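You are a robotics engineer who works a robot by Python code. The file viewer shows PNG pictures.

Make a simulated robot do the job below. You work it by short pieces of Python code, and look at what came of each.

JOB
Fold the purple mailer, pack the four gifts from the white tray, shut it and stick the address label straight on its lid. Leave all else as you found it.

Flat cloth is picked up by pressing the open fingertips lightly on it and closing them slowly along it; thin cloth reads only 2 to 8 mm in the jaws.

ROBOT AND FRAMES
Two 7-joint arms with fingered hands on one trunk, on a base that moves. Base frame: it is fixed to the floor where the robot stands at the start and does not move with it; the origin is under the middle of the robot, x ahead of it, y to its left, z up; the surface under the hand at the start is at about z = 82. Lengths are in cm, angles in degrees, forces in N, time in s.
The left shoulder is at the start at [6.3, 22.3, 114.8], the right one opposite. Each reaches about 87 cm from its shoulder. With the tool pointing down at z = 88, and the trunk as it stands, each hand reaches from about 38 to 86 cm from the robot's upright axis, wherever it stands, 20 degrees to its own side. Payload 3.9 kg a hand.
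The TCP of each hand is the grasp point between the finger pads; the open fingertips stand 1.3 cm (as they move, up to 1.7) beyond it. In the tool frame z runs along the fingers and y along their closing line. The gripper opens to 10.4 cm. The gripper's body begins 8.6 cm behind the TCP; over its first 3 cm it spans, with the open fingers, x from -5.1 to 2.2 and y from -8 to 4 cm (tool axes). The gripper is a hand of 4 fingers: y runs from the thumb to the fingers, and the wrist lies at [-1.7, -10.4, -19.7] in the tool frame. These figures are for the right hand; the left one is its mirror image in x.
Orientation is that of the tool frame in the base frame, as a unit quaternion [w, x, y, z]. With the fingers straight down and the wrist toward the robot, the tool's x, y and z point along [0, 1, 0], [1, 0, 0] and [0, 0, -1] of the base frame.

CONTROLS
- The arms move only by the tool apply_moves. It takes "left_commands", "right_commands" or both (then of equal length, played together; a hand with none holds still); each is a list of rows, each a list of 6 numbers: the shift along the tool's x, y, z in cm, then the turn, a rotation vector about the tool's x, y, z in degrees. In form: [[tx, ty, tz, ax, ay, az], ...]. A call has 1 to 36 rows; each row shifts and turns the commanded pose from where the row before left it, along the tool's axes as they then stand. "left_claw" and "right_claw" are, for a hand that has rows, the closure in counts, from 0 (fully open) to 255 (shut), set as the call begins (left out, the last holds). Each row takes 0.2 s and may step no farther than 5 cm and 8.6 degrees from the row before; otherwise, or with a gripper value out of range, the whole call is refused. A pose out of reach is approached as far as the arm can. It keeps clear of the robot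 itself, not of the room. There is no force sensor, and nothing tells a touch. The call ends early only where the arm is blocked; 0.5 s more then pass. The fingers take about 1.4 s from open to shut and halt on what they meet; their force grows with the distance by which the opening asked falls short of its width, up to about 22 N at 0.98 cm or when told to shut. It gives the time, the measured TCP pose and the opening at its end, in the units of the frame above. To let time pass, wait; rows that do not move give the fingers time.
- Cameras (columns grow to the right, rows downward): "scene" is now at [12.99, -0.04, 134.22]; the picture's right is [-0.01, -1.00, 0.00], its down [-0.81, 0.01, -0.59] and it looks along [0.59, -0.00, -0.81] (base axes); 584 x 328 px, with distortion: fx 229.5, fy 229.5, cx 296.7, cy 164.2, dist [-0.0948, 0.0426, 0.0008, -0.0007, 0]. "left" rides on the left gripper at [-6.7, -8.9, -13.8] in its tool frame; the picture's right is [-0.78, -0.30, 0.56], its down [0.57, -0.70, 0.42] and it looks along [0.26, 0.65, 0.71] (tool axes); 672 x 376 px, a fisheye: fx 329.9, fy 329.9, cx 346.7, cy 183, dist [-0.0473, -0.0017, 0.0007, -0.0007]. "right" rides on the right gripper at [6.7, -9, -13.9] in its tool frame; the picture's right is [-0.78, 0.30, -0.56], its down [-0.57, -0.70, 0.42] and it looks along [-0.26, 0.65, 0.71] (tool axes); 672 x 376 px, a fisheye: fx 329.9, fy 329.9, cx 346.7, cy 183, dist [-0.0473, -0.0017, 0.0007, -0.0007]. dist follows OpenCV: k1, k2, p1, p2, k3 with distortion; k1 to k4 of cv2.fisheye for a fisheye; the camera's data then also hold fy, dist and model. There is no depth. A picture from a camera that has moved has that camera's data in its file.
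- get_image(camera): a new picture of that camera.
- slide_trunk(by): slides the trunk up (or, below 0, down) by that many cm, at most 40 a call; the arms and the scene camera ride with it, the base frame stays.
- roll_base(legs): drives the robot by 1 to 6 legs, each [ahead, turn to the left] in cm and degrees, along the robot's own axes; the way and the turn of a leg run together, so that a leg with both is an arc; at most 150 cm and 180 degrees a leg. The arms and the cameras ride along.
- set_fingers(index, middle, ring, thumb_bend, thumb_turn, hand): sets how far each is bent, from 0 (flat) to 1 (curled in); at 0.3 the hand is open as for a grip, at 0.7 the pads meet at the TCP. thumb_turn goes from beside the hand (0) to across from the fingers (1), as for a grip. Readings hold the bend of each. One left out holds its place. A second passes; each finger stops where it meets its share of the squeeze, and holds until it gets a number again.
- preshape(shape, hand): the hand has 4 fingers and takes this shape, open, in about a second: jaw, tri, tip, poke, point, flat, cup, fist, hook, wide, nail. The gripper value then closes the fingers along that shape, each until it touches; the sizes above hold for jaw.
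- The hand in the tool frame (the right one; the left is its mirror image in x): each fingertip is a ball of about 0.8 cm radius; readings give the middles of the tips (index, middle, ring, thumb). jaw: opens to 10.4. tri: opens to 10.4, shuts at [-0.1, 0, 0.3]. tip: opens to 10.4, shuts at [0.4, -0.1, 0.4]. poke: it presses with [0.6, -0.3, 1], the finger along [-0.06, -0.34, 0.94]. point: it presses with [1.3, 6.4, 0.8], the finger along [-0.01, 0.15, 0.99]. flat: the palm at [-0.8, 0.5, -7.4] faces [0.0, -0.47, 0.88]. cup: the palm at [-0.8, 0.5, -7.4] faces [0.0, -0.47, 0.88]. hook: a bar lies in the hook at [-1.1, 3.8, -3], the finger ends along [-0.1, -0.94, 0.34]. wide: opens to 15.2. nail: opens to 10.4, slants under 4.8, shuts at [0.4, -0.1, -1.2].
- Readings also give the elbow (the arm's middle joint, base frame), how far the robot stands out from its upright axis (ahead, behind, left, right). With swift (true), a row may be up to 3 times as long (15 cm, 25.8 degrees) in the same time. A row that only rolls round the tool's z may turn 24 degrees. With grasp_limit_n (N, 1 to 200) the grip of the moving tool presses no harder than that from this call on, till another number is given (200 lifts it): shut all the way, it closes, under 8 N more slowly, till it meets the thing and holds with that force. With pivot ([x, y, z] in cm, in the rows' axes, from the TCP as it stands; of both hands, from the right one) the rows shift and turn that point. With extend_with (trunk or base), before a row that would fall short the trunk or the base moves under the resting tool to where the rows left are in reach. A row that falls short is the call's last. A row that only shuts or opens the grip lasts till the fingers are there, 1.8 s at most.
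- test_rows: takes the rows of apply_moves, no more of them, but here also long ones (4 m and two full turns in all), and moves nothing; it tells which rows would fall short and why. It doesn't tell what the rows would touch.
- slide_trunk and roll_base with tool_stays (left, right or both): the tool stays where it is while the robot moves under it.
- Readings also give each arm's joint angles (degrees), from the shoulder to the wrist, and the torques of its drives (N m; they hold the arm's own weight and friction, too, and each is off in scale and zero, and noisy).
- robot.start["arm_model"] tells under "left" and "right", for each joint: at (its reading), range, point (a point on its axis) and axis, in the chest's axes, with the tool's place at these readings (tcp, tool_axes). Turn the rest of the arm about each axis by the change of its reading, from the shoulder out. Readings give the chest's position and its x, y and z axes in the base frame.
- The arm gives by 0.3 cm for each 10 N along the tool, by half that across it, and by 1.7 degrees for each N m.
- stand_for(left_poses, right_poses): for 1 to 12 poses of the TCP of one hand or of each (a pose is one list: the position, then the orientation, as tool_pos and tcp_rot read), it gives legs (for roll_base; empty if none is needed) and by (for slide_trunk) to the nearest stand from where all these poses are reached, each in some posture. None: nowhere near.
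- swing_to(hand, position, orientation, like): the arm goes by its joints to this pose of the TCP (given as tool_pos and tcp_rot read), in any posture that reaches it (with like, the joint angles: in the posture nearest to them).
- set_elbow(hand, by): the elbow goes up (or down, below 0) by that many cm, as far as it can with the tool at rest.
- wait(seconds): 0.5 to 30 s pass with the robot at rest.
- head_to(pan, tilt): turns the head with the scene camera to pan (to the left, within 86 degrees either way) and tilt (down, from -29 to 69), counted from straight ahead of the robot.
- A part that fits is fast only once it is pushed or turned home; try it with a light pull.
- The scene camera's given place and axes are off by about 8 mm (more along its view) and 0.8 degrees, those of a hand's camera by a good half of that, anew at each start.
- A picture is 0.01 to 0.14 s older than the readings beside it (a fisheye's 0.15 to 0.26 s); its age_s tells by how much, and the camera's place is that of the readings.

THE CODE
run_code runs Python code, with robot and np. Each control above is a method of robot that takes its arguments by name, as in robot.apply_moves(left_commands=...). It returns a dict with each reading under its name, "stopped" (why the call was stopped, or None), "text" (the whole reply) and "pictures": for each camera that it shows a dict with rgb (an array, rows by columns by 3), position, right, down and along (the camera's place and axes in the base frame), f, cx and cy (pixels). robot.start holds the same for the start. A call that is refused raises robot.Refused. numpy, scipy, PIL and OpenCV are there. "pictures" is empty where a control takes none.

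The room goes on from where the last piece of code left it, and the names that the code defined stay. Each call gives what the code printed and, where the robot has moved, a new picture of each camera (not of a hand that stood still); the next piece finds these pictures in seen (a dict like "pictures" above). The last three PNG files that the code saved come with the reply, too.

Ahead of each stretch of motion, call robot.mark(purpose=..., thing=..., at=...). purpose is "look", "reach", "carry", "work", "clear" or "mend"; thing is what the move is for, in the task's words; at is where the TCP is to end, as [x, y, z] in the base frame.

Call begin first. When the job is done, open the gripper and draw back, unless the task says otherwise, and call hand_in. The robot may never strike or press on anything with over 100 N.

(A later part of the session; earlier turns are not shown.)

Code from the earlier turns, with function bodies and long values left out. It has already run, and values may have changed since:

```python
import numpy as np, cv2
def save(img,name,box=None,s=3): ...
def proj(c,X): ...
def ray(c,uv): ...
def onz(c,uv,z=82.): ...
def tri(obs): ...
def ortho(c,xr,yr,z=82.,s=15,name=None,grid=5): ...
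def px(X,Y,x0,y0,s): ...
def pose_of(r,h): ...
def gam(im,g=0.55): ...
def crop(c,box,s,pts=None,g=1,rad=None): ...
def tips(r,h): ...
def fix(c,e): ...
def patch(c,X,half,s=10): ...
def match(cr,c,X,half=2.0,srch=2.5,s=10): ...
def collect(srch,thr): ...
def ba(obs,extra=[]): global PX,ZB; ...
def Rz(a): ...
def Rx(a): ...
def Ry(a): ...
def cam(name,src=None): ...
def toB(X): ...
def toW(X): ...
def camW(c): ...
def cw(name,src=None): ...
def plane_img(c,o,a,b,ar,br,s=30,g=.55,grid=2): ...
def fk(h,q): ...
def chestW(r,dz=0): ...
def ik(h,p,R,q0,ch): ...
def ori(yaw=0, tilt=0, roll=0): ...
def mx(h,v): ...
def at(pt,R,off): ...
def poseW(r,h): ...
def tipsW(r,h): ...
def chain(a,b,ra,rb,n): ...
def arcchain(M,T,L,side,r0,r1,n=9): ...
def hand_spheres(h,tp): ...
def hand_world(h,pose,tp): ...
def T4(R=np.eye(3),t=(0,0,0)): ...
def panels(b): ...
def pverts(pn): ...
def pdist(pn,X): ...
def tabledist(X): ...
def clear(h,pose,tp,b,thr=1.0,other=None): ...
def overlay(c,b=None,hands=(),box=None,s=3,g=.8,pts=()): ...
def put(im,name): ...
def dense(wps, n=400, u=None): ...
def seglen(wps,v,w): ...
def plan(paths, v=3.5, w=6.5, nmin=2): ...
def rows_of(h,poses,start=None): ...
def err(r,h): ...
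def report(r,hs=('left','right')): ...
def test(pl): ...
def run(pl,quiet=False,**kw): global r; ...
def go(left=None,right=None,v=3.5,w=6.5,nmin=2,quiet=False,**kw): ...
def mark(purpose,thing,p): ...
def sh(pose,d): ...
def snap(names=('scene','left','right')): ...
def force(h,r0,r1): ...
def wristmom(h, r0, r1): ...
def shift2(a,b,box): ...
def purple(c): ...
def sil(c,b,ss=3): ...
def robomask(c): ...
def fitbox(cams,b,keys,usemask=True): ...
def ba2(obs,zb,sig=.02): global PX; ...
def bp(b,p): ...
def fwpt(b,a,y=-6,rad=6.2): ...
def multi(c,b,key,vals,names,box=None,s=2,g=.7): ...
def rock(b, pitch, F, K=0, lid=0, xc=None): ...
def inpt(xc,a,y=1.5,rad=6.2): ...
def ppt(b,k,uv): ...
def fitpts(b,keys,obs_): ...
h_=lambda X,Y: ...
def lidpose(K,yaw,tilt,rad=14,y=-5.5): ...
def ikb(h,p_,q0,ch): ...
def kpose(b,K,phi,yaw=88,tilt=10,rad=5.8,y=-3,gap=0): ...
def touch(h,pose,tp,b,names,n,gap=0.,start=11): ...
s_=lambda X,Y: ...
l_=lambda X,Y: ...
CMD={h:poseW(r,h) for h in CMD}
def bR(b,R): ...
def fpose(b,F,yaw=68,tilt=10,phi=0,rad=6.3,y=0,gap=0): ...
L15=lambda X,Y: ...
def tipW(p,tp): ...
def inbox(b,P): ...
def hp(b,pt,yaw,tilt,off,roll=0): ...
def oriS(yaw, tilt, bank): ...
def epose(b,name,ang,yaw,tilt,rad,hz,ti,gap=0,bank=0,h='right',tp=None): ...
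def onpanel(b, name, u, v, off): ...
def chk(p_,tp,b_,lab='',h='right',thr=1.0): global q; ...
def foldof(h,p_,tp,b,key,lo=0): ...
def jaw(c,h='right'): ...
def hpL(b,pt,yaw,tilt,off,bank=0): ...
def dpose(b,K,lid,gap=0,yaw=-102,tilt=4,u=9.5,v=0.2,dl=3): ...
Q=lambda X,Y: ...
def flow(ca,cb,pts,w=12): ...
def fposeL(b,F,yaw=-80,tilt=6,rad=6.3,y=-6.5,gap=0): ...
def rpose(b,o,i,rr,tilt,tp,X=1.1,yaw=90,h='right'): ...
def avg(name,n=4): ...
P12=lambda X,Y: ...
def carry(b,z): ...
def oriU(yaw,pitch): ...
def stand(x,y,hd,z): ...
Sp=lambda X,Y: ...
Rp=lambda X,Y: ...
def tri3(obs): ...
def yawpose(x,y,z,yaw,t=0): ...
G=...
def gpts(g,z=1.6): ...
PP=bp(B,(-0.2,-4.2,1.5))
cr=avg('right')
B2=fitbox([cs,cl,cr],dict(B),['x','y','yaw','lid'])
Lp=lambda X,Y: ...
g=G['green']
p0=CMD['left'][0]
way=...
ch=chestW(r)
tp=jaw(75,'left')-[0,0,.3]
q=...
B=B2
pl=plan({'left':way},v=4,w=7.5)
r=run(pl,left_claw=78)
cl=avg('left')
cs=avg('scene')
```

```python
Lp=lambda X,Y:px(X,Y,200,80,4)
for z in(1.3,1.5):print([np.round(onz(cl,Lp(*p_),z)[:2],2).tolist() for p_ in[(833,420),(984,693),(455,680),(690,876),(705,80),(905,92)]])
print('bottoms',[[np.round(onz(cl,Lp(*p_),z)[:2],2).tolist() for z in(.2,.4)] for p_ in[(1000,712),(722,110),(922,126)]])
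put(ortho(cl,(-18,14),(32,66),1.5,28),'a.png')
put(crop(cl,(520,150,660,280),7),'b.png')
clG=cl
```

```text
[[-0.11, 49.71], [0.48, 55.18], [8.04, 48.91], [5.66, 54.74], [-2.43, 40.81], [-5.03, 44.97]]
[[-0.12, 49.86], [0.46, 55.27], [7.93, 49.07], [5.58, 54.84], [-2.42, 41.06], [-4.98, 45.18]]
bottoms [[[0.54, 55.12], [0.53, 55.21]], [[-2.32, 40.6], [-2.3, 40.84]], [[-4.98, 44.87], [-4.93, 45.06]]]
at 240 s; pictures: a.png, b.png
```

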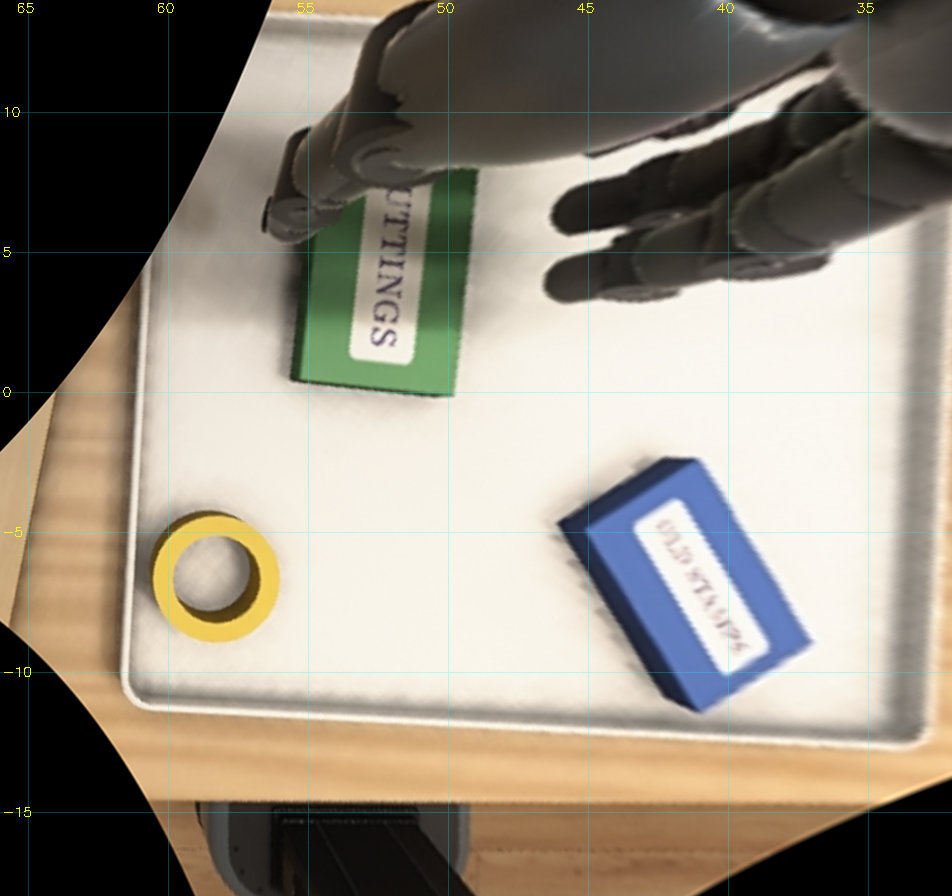

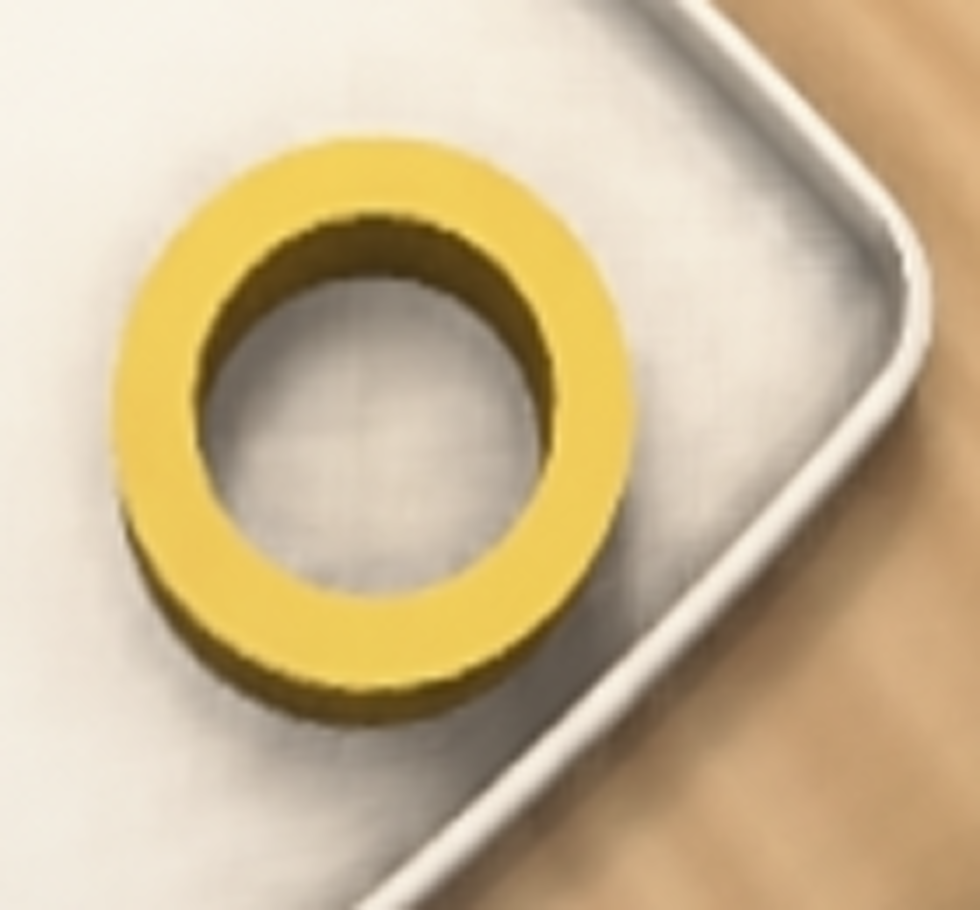

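```python
g=G['green']=(5.0,51.55,-96,5.5,9.8)
r=go(left=[yawpose(g[0],g[1],1.25,g[2],1)],v=1.5,w=5)
r=run({'left':[CMD['left']]},left_claw=255,grasp_limit_n=6)
clA=avg('left');rA=r
mark('carry','green gift',bp(B,(0,4.6,1.5)))
r=go(left=[yawpose(g[0]-.3,g[1]-.3,4.5,g[2],1)],v=1.5,w=5)
cl=avg('left')
put(crop(clA,(240,100,520,360),4),'a.png');put(crop(cl,(240,100,520,360),4),'b.png')
```

```text
left tcp [ 5.09 51.66  1.68] err [0.09 0.11 0.43] [ 0.2 -0.  -0. ] w 7.21 bend [0.42, 0.42, 0.43, 0.42, 0.99]
   tips [[3.49, 47.5, 1.33], [5.69, 47.13, 1.34], [7.92, 46.96, 1.73], [5.5, 56.12, 1.38]]
   q [71.5, 46.7, -124.8, 35.3, -1.4, 71.9, 54.2] tq [18.22, 7.98, 3.56, -5.39, 0.85, 0.2, 0.02] elb [-23.  59.  37.]
left tcp [ 5.11 51.74  1.62] err [0.11 0.19 0.37] [ 0.3 -0.1 -0.1] w 5.91 bend [0.48, 0.48, 0.49, 0.47, 1.0]
   tips [[3.73, 48.33, 1.22], [5.77, 47.96, 1.24], [7.98, 47.93, 1.64], [5.45, 55.7, 1.24]]
   q [71.6, 46.8, -124.9, 35.3, -1.5, 71.8, 54.2] tq [19.27, 8.19, 3.55, -4.58, 0.81, 0.18, 0.07] elb [-23.  59.  37.]
left tcp [ 4.81 51.42  4.63] err [0.11 0.17 0.13] [ 0.1 -0.  -0. ] w 5.28 bend [0.51, 0.51, 0.52, 0.49, 1.0]
   tips [[3.47, 48.21, 4.31], [5.55, 48.03, 4.3], [7.72, 48.01, 4.66], [5.22, 55.06, 4.24]]
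   q [76.4, 52.4, -124.1, 44.6, -4.7, 69.7, 56.7] tq [20.25, 8.32, 5.12, -5.72, 1.2, 0.43, 0.1] elb [-24.  61.  39.]
at 243 s; pictures: scene, left, a.png, b.png
```

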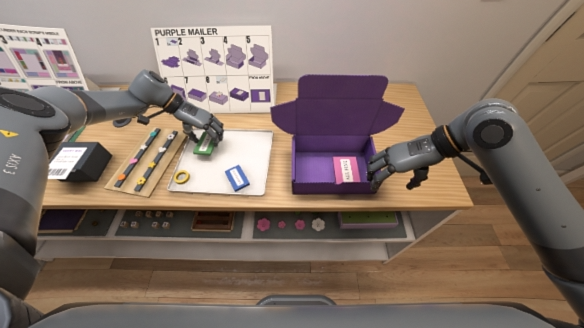

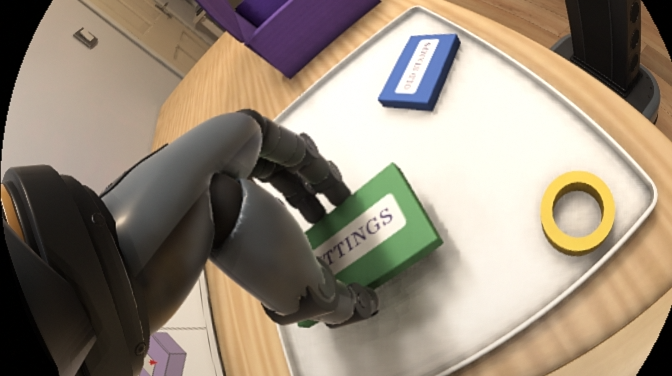

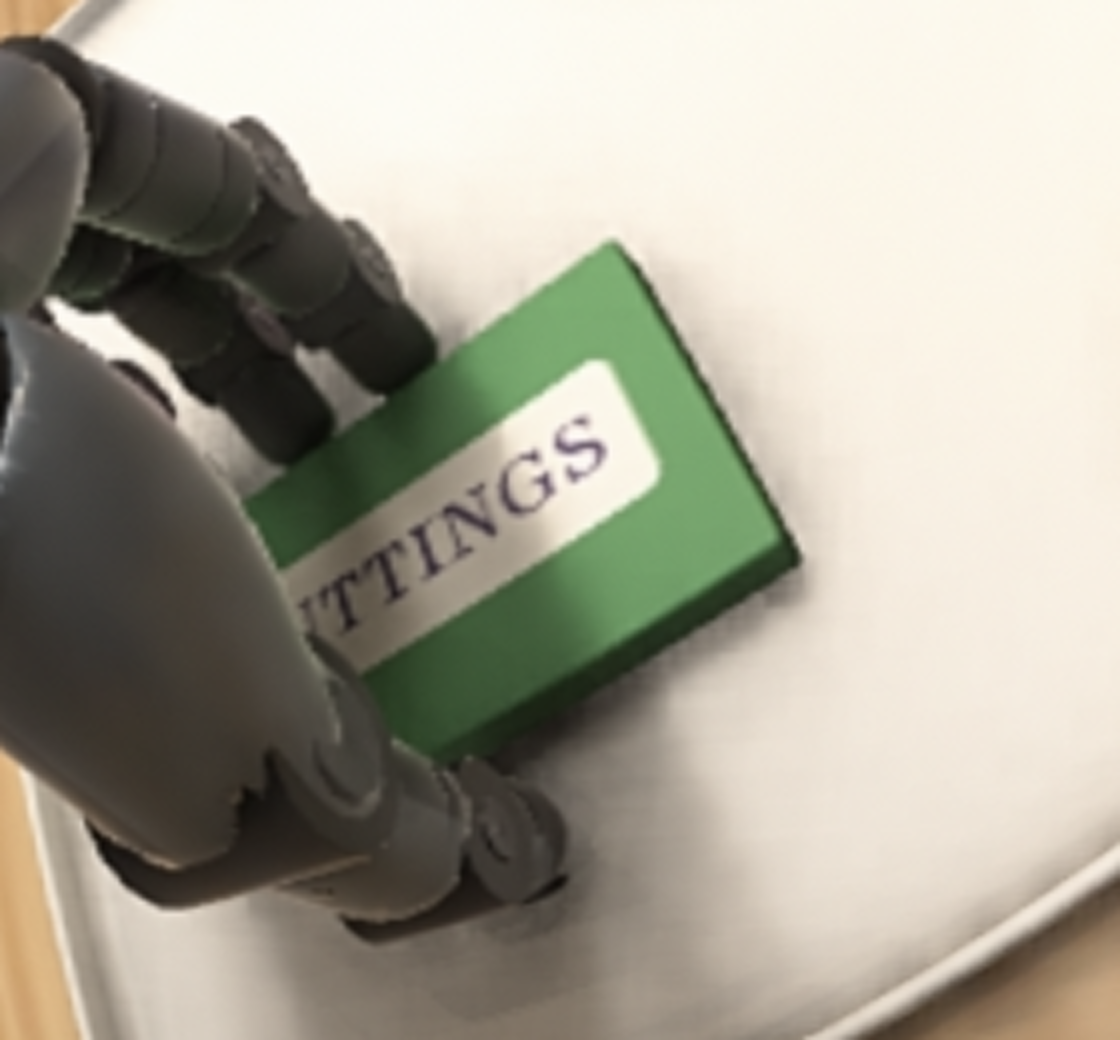

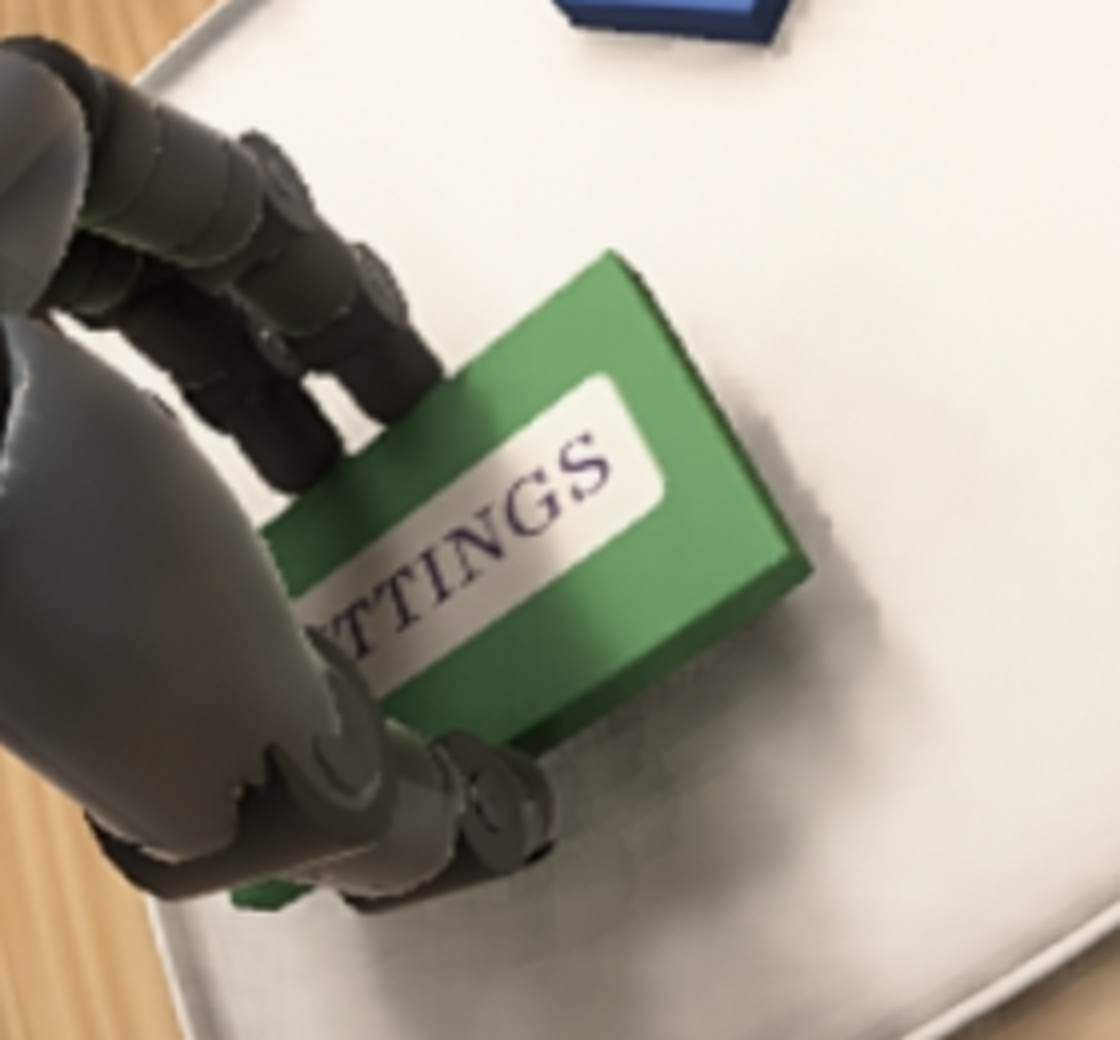

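```python
cl2=avg('left')
put(crop(cl2,(240,100,520,360),4),'a.png')
Lp=lambda X,Y:px(X,Y,240,100,4)
P_,R_=poseW(r,'left')
for z in(4.5,4.2):print([np.round(R_.T@(onz(cl,Lp(*p_),z)-P_),2).tolist() for p_ in[(611,249),(790,540),(232,895)]])
PP=bp(B,(-0.2,4.5,1.55))
way=[yawpose(0.5,47,7.5,-94,1),yawpose(-5.2,36,11,-92,1),yawpose(-6.4,24,11.5,-90,1),yawpose(PP[0]-1.2,PP[1]+.6,10.0,-89,1),yawpose(PP[0]-.5,PP[1],5.5,-89,1),yawpose(*PP,-89,1)]
pl=plan({'left':way},v=3.2,w=7.5)
ch=chestW(r);q=r['left_joint angles'];tp=np.array(r['left_fingertips'])
for p_ in pl['left']:
    x=ik('left',*p_,q,ch);q=x[0]
    print(np.round(p_[0],1),np.round(q).astype(int),round(x[1],2),clear('left',p_,tp,B,1.5))
t=test(pl)
```

```text
[[-5.02, 2.82, 0.17], [-5.2, -2.76, 0.08], [4.31, -3.17, 0.08]]
[[-4.98, 3.08, 0.48], [-5.15, -2.62, 0.39], [4.55, -3.03, 0.38]]
[ 3.7 50.4  5.3] [  70   57 -105   49  -22   69   64] 0.0 []
[ 1.7 48.5  6.7] [ 68  63 -97  60 -31  65  72] 0.0 []
[ 0.1 46.4  7.8] [ 66  67 -92  69 -36  62  78] 0.0 []
[-1.6 44.   8.9] [ 65  69 -88  76 -40  59  84] 0.0 []
[-3.1 41.5  9.8] [ 65  71 -86  82 -43  56  90] 0.0 []
[-4.4 38.7 10.6] [ 65  71 -85  87 -47  54  95] 0.0 []
[-5.2 36.  11. ] [ 66  69 -84  90 -49  52 100] 0.0 []
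[-5.7 33.1 11.2] [ 67  67 -84  91 -52  50 105] 0.0 []
[-6.  30.1 11.4] [ 68  64 -85  92 -54  48 110] 0.0 []
[-6.3 27.  11.5] [ 71  60 -86  92 -56  45 115] 0.0 []
[-6.4 24.  11.5] [ 74  56 -88  91 -56  43 119] 0.0 []
[-6.3 20.5 11.3] [ 77  51 -91  89 -56  41 123] 0.0 []
[-6.1 17.3 10.6] [ 79  46 -94  85 -55  38 125] 0.0 []
[-5.8 16.   9.4] [ 79  42 -95  83 -54  37 124] 0.0 []
[-5.3 15.6  6.1] [ 76  39 -95  78 -54  36 121] 0.0 ['il-thumb 1.4']
[-4.9 15.6  3. ] [ 72  36 -94  73 -55  35 118] 0.0 ['eFl-thumb 1.4', 'il-thumb 1.0']
[-4.7 15.6  1.6] [ 70  35 -93  71 -56  36 117] 0.0 ['base-thumbtip 0.2', 'eFl-thumb 1.3', 'il-thumb 1.0', 'table-thumbtip 0.4']
17 rows: every row is in reach
left fingertips at the last pose, as now bent (base frame): [[48.6, -24.7, 83.3], [50.7, -25.0, 83.3], [52.8, -25.2, 83.7], [50.7, -17.9, 83.3]]
at 243 s; pictures: scene, a.png
```

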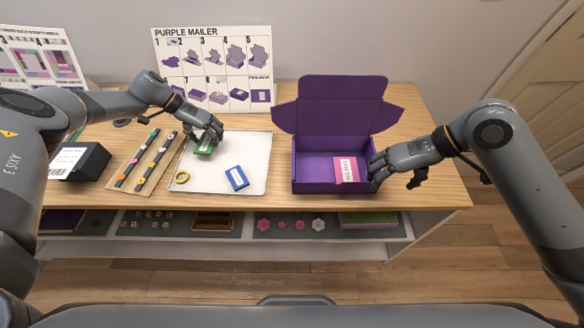

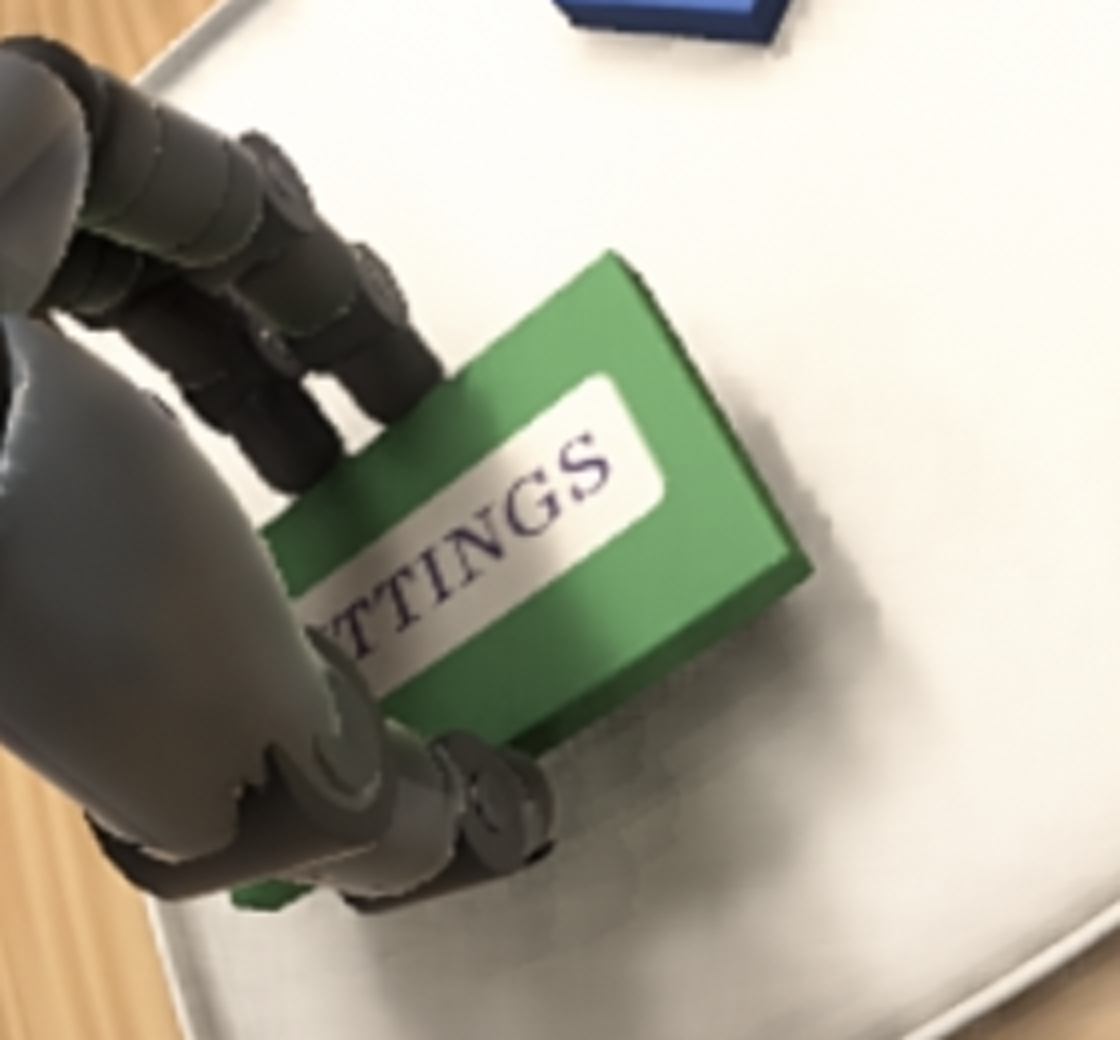

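```python
PP=bp(B,(0.0,4.5,1.55))
way=[yawpose(0.5,47,7.5,-94,1),yawpose(-5.2,36,11,-92,1),yawpose(-6.4,24,11.5,-91,1),yawpose(PP[0]-1.2,PP[1]+.6,10.0,-91,1),yawpose(PP[0]-.5,PP[1],5.5,-91,1),yawpose(*PP,-91.3,1)]
pl=plan({'left':way},v=3.0,w=7.5)
r=run(pl)
cl=avg('left')
put(crop(cl,(200,40,600,376),3,g=.8),'a.png')
```

```text
left tcp [-4.31 15.85  1.58] err [0.18 0.27 0.03] [-0.5 -0.1  0.5] w 5.17 bend [0.51, 0.51, 0.53, 0.51, 0.99]
   tips [[-5.34, 12.52, 1.29], [-3.26, 12.53, 1.29], [-1.15, 12.7, 1.59], [-4.33, 19.56, 1.21]]
   q [85.9, 32.0, -119.5, 75.7, -12.7, 25.1, 90.1] tq [18.49, 7.17, 7.08, -2.41, 0.48, -0.2, 0.05] elb [-19.  50.  41.]
at 247 s; pictures: scene, left, a.png
```

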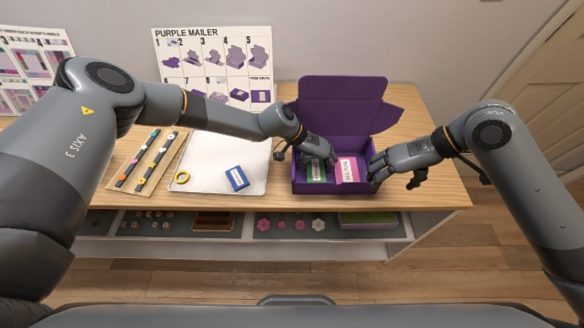

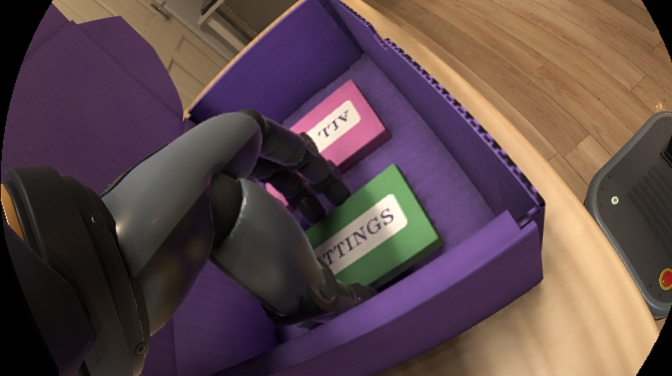

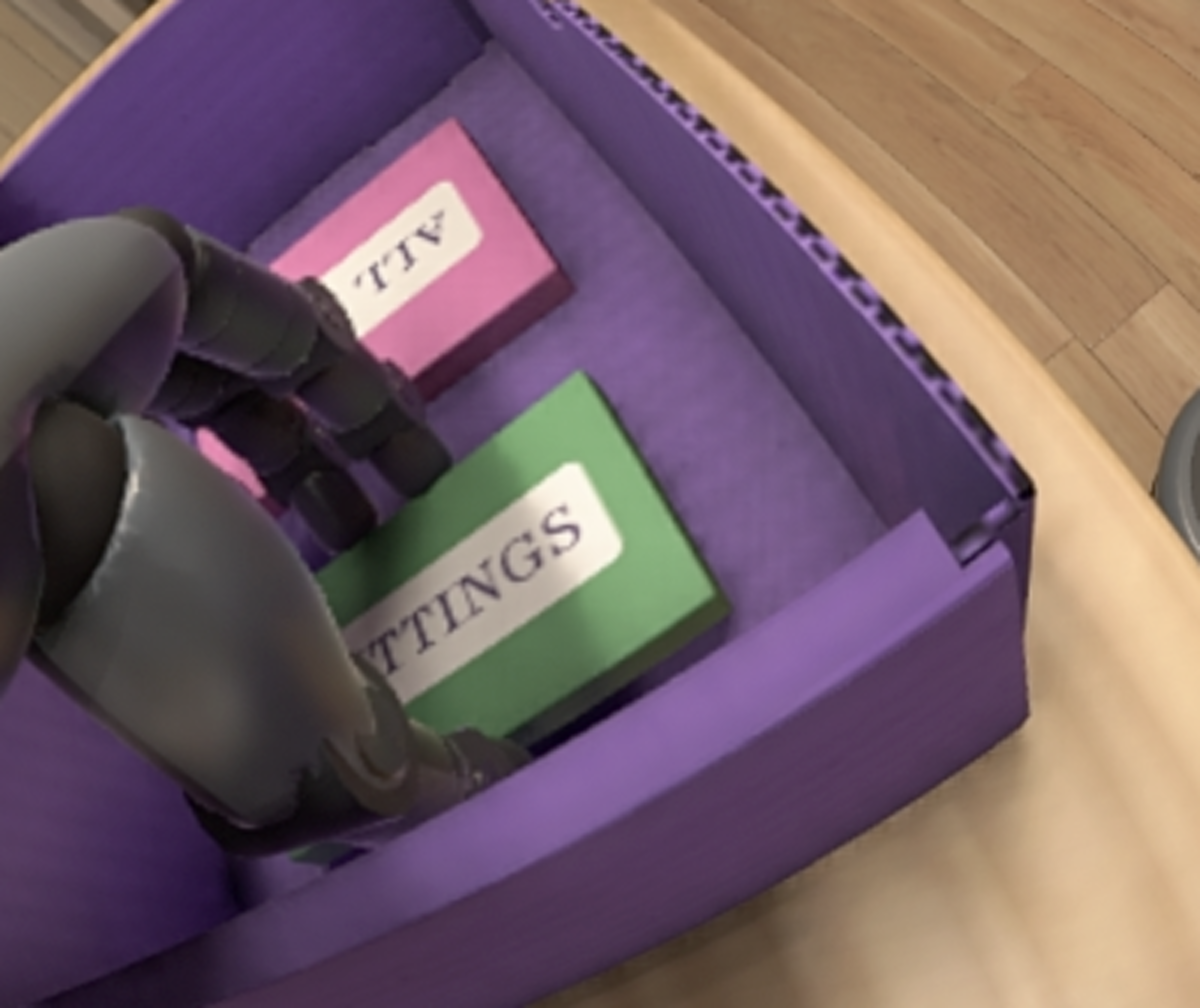

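```python
g=G['blue']
mark('clear','green gift',CMD['left'][0]+[0,0,8])
p0=CMD['left'][0].copy()
way=[yawpose(p0[0]-.3,p0[1],5.5,-91,1),yawpose(p0[0]-1.2,p0[1]+.8,10.3,-89,1),yawpose(-6.8,25,11.0,-78,1),yawpose(-7.2,35,9,-64,1),yawpose(g[0],g[1],4.2,g[2],1)]
pl=plan({'left':way},v=3.6,w=7.5)
ch=chestW(r);q=r['left_joint angles'];tp=jaw(100,'left')-[0,0,.3]
for p_ in pl['left']:
    x=ik('left',*p_,q,ch);q=x[0]
    print(np.round(p_[0],1),np.round(q).astype(int),round(x[1],2),clear('left',p_,tp,B,1.5))
```

```text
[-4.6 15.6  3.3] [  82   34 -111   75  -30   29  103] 0.0 ['eFl-thumb 1.3', 'eKl-thumb 1.4', 'dl-wrist 1.2', 'ol-thumb 1.4', 'il-thumb 0.8']
[-5.  15.7  7. ] [  83   38 -105   79  -40   32  112] 0.0 ['il-thumb 1.3']
[-5.7 16.3 10.3] [  85   43 -102   84  -45   33  119] 0.0 []
[-6.2 18.8 10.7] [  85   48 -102   89  -48   32  124] 0.0 []
[-6.6 22.9 11. ] [  84   56 -103   95  -51   29  127] 0.0 []
[-6.9 26.7 10.9] [  83   63 -104  100  -53   27  129] 0.0 []
[-7.1 30.2 10.4] [  82   69 -105  103  -55   25  131] 0.0 []
[-7.2 33.6  9.5] [  79   74 -105  104  -56   23  132] 0.0 []
[-7.2 36.6  8.1] [  75   78 -104  105  -56   22  131] 0.0 []
[-7.2 39.2  5.7] [  70   79 -102  103  -55   19  128] 0.0 []
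[-7.2 40.4  4.2] [  66   79 -101  102  -54   18  125] 0.0 []
at 247 s; pictures: none, as the robot has not moved
```

```python
r=run({'left':[CMD['left']]},left_claw=100)
mark('reach','blue gift',np.array([g[0],g[1],1.4]))
r=run(pl)
cl=avg('left')
put(crop(cl,(240,100,520,360),4,pts=gpts(g,1.55)),'a.png')
```

```text
left tcp [-4.24 15.91  1.62] err [0.25 0.33 0.07] [0.1 0.  0. ] w 6.42 bend [0.46, 0.46, 0.47, 0.45, 0.99]
   tips [[-5.4, 11.96, 1.28], [-3.18, 12.03, 1.27], [-1.04, 11.97, 1.67], [-4.19, 20.12, 1.27]]
   q [86.1, 31.6, -119.9, 75.3, -12.7, 25.5, 90.3] tq [19.57, 7.14, 7.57, -2.42, 0.66, -0.06, 0.06] elb [-19.  50.  41.]
left tcp [-7.28 40.49  4.12] err [-0.03  0.09 -0.08] [0.1 0.1 0.3] w 6.34 bend [0.46, 0.46, 0.46, 0.46, 0.99]
   tips [[-6.01, 36.57, 3.78], [-4.09, 37.65, 3.8], [-2.39, 38.99, 4.17], [-9.52, 43.97, 3.78]]
   q [83.9, 76.9, -126.1, 107.9, -17.2, 7.6, 94.5] tq [14.8, 6.08, 6.89, -0.3, 0.17, -0.17, 0.1] elb [-31.  68.  46.]
at 251 s; pictures: scene, left, a.png
```

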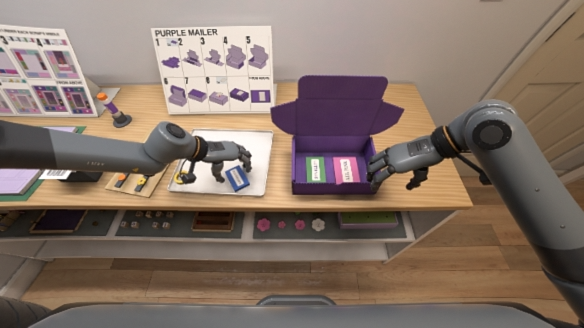

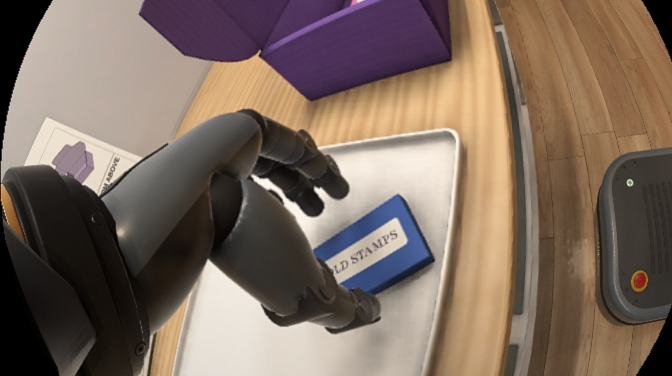

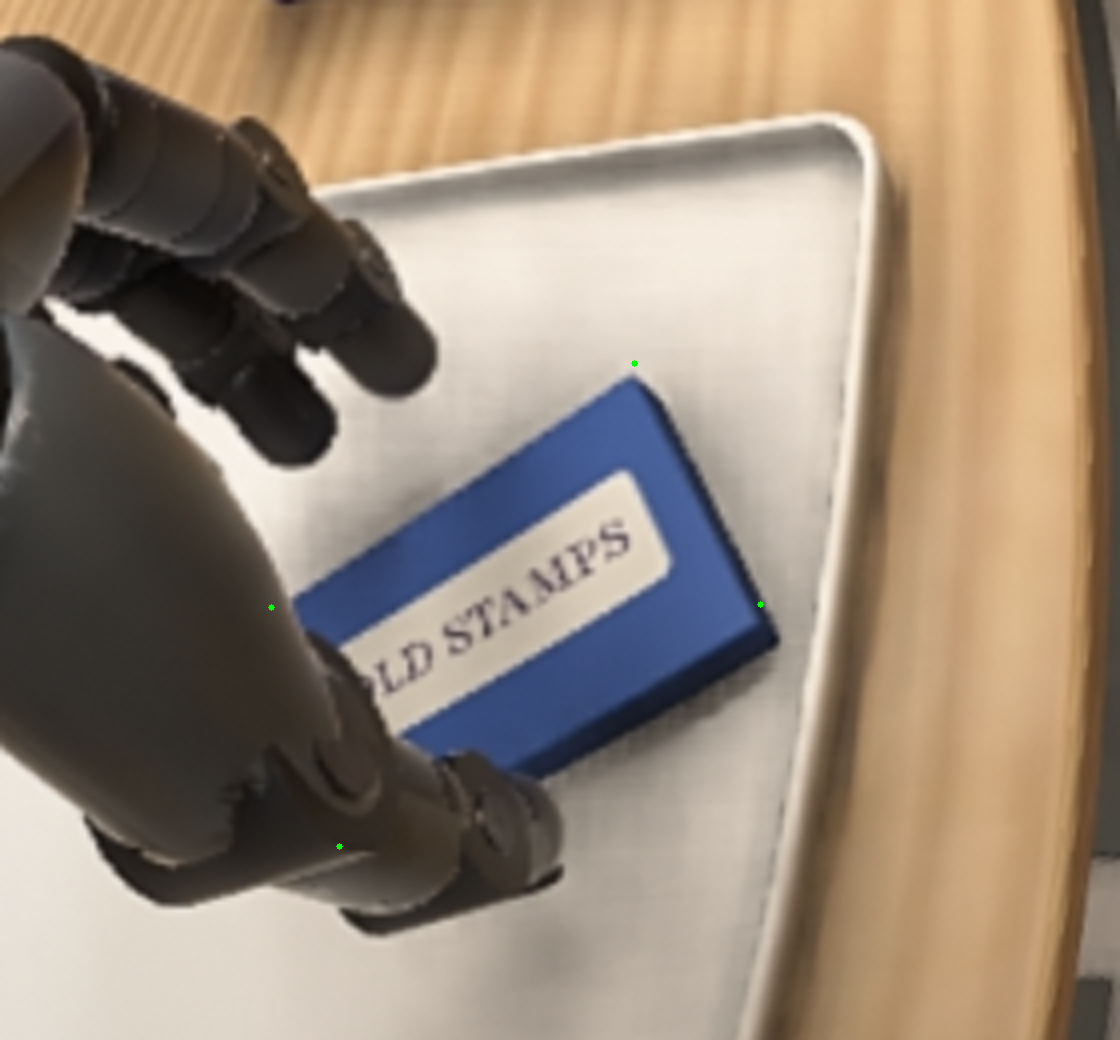

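```python
g=G['blue']=(-7.25,40.55,-57.4,4.8,7.85)
r=go(left=[yawpose(g[0],g[1],1.5,g[2],1)],v=1.5,w=5)
r=run({'left':[CMD['left']]*2},left_claw=255,grasp_limit_n=6)
PP=bp(B,(-0.2,-4.3,2.6))
mark('carry','blue gift',PP)
r=go(left=[yawpose(g[0],g[1]-.4,4.5,g[2],1)],v=1.5,w=5)
cl=avg('left')
put(crop(cl,(240,100,520,360),4),'a.png')
way=[yawpose(-7.2,36,9,-63,1),yawpose(-7.0,27,11.3,-75,1),yawpose(-6.8,16,11.3,-86,1),yawpose(PP[0]-1.4,PP[1]+1.2,9.8,-89,1),yawpose(PP[0]-.6,PP[1]+.2,5.8,-90,1),yawpose(*PP,-90,1)]
pl=plan({'left':way},v=3.2,w=7.5)
ch=chestW(r);q=r['left_joint angles'];tp=np.array(r['left_fingertips'])
for p_ in pl['left']:
    x=ik('left',*p_,q,ch);q=x[0]
    print(np.round(p_[0],1),np.round(q).astype(int),round(x[1],2),clear('left',p_,tp,B,1.5))
```

```text
left tcp [-7.29 40.69  1.57] err [-0.04  0.14  0.07] [0.2 0.2 0.1] w 6.34 bend [0.46, 0.46, 0.46, 0.46, 0.99]
   tips [[-6.05, 36.77, 1.22], [-4.12, 37.84, 1.24], [-2.41, 39.17, 1.62], [-9.52, 44.18, 1.24]]
   q [77.8, 75.0, -121.9, 105.1, -16.4, 6.9, 91.6] tq [14.44, 6.26, 6.57, -0.37, 0.19, -0.11, 0.09] elb [-31.  68.  44.]
left tcp [-7.33 40.7   1.6 ] err [-0.08  0.15  0.1 ] [0.2 0.2 0.1] w 4.75 bend [0.53, 0.53, 0.54, 0.5, 1.0]
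   tips [[-6.43, 37.65, 1.24], [-4.81, 38.75, 1.26], [-3.05, 39.97, 1.65], [-9.21, 43.67, 1.26]]
   q [78.0, 75.0, -122.2, 105.2, -16.4, 6.9, 91.8] tq [14.32, 6.07, 6.48, -0.38, 0.17, -0.11, 0.08] elb [-31.  68.  44.]
left tcp [-7.18 40.27  4.66] err [0.07 0.12 0.16] [0.1 0.1 0.2] w 4.51 bend [0.54, 0.54, 0.55, 0.53, 1.0]
   tips [[-6.34, 37.38, 4.26], [-4.76, 38.44, 4.3], [-3.01, 39.65, 4.62], [-9.06, 43.1, 4.34]]
   q [85.9, 76.8, -127.4, 108.5, -17.0, 7.6, 95.1] tq [14.7, 5.7, 7.44, -1.02, 0.3, -0.03, 0.09] elb [-31.  67.  47.]
[-7.2 39.3  5.9] [  80   78 -116  105  -40   14  116] 0.0 []
[-7.2 37.2  8.2] [  79   78 -109  106  -51   20  127] 0.0 []
[-7.2 34.8  9.5] [  79   76 -106  105  -54   23  130] 0.0 []
[-7.1 32.  10.5] [  81   72 -104  104  -55   25  131] 0.0 []
[-7.  28.9 11.2] [  82   68 -104  102  -55   27  131] 0.0 []
[-7.  25.9 11.3] [  84   62 -103  100  -54   28  130] 0.0 []
[-6.9 22.9 11.3] [  84   57 -103   97  -52   29  129] 0.0 []
[-6.9 19.9 11.3] [  85   52 -102   93  -51   30  128] 0.0 []
[-6.8 16.9 11.3] [  86   46 -102   89  -50   31  128] 0.0 []
[-6.7 13.7 11.2] [  87   41 -102   85  -48   31  128] 0.0 []
[-6.4 10.2 10.7] [  88   34 -103   80  -47   31  127] 0.0 []
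[-6.1  8.   9.8] [  87   29 -102   74  -46   32  126] 0.0 []
[-5.5  7.2  7.1] [  83   25 -101   68  -47   33  123] 0.0 []
[-5.   6.8  4.1] [ 78  22 -99  62 -49  34 120] 0.0 ['lid-wrist 1.5', 'tuck-wrist 1.4']
[-4.7  6.8  2.6] [ 76  20 -97  59 -51  35 119] 0.0 ['base-indextip 1.3', 'lid-wrist 1.3', 'tuck-wrist 1.3', 'ir-middle 1.5', 'table-indextip 1.5']
at 254 s; pictures: scene, left, a.png
```

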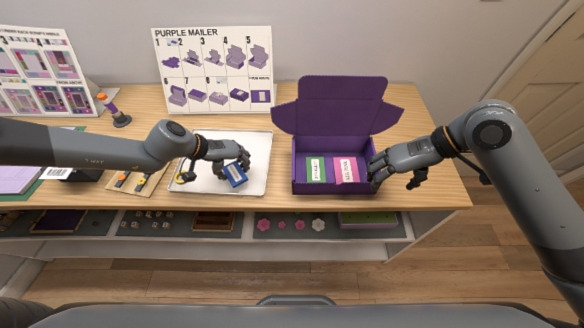

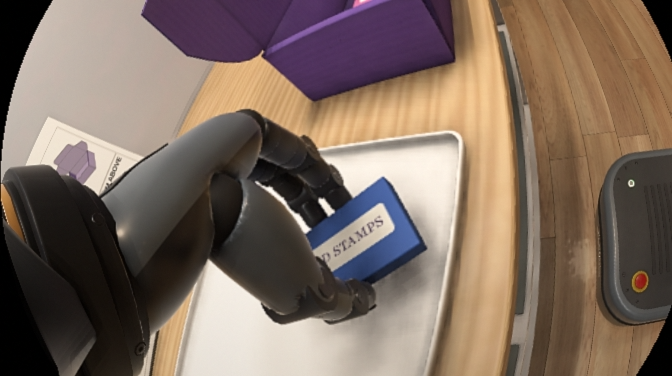

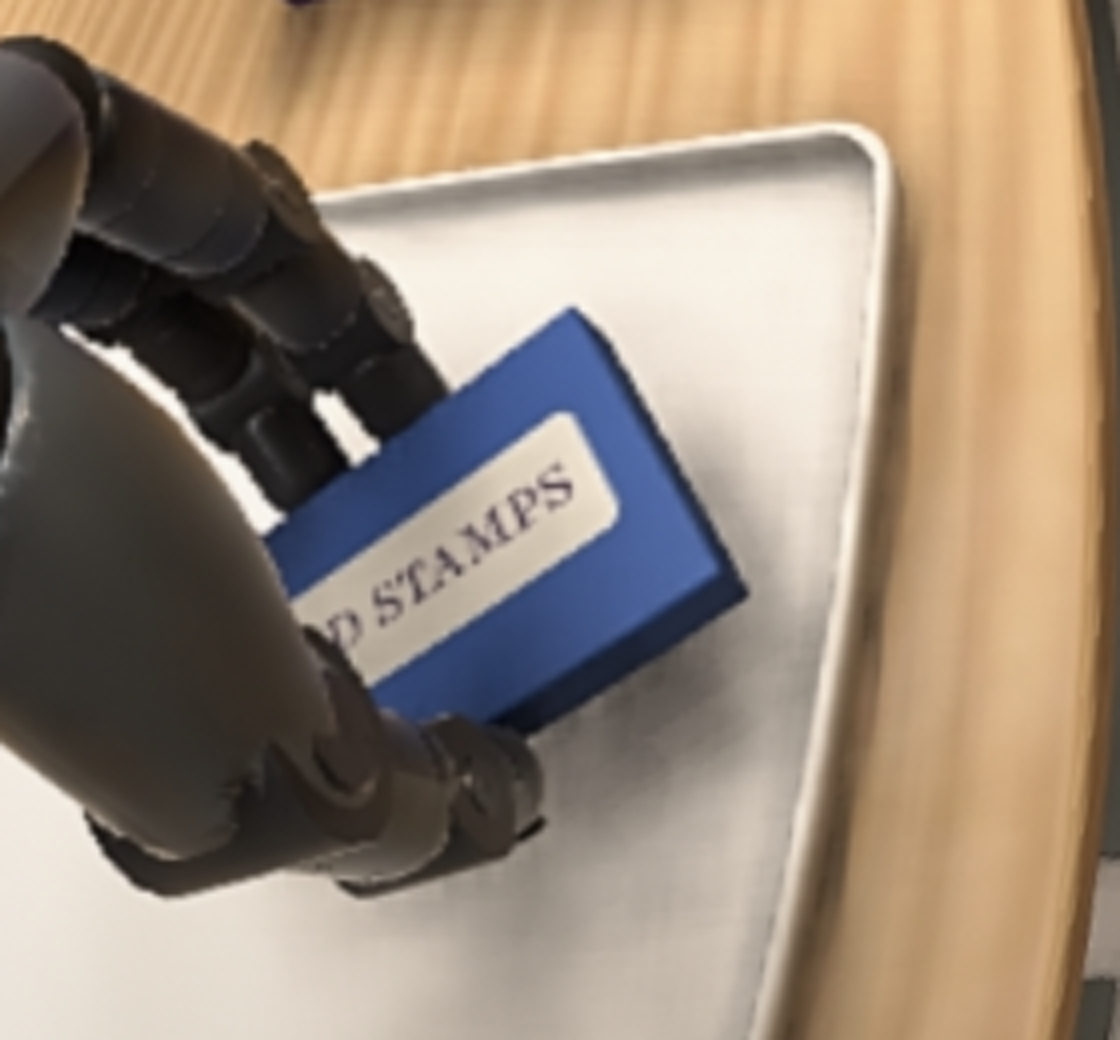

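```python
r=run(pl)
cl=avg('left')
put(crop(cl,(200,40,600,376),3,g=.8),'a.png')
```

```text
left tcp [-4.52  6.72  2.7 ] err [ 0.17 -0.06  0.1 ] [-0.3 -0.1 -0. ] w 4.51 bend [0.54, 0.54, 0.55, 0.53, 1.0]
   tips [[-5.38, 3.83, 2.32], [-3.4, 3.92, 2.42], [-1.35, 3.94, 2.69], [-4.57, 10.12, 2.36]]
   q [90.4, 17.6, -121.9, 66.6, -6.5, 23.7, 96.4] tq [20.1, 7.56, 6.84, -3.45, 0.55, -0.21, 0.07] elb [-19.  42.  41.]
at 257 s; pictures: scene, left, a.png
```

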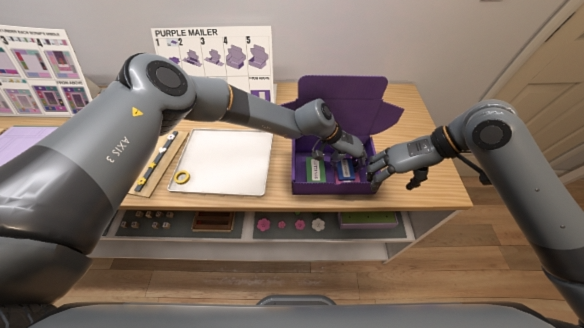

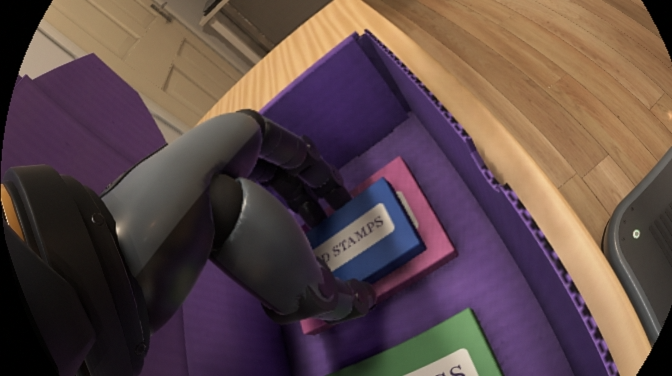

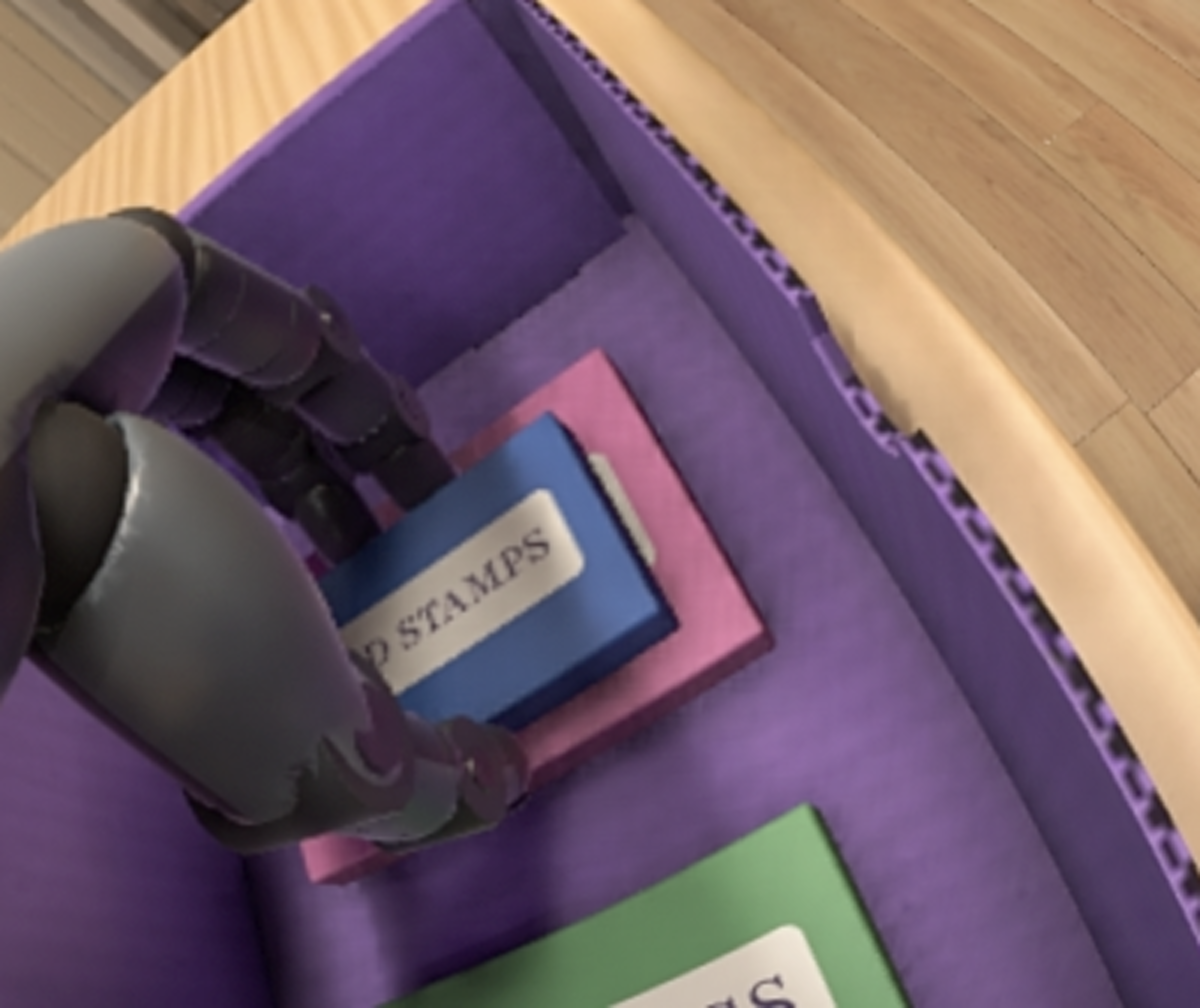

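```python
p0=CMD['left'][0].copy()
mark('clear','blue gift',p0+[0,0,3])
R_=CMD['left'][1]
r=run({'left':[(p0+[0,0,-.1],R_),(p0+[0,0,-.1],R_),(p0+[-.1,0,.8],R_),(p0+[-.3,0,2.4],R_)]},left_claw=110)
yw=-80;yd=Rz(yw)@[1,0,0];T=np.array([-6.95,57.85,0])+1.9*yd
way=[yawpose(p0[0]-1.4,p0[1]+1.5,10.3,-90,1),yawpose(-6.8,18,11.3,-88,1),yawpose(-6.8,34,10.8,-85,1),yawpose(-6.7,49,8,-82,1),yawpose(T[0],T[1],4.4,yw,1)]
pl=plan({'left':way},v=4.2,w=7.5)
mark('reach','yellow tape gift',T+[0,0,1.6])
r=run(pl,left_claw=198)
cl=avg('left')
cc=np.array([-6.95,57.85,1.8])
put(crop(cl,(240,100,520,360),4,pts=[cc+rr*np.array([np.cos(a),np.sin(a),0]) for a in np.arange(0,6.28,.5) for rr in(1.55,2.25)]),'a.png')
```

```text
left tcp [-4.95  6.73  5.19] err [ 0.04 -0.05  0.19] [-0.2 -0.3  0.2] w 5.72 bend [0.48, 0.47, 0.48, 0.49, 1.0]
   tips [[-5.94, 3.12, 4.93], [-3.85, 3.07, 4.89], [-1.56, 2.97, 5.32], [-4.94, 10.6, 4.82]]
   q [94.1, 19.9, -121.8, 70.9, -6.9, 23.2, 98.6] tq [19.15, 7.0, 7.24, -4.17, 0.72, -0.08, 0.07] elb [-18.  42.  43.]
left tcp [-6.44 56.12  4.39] err [ 0.18  0.15 -0.01] [ 0.1 -0.1  0.1] w 2.28 bend [0.61, 0.61, 0.61, 0.61, 1.0]
   tips [[-6.88, 54.05, 4.07], [-5.04, 54.41, 4.07], [-3.01, 54.76, 4.41], [-6.83, 58.18, 4.05]]
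   q [77.1, 82.4, -122.6, 84.2, -11.9, 46.6, 62.6] tq [14.95, 8.3, 6.61, -2.7, 0.74, 0.18, 0.1] elb [-34.  70.  45.]
at 262 s; pictures: scene, left, a.png
```

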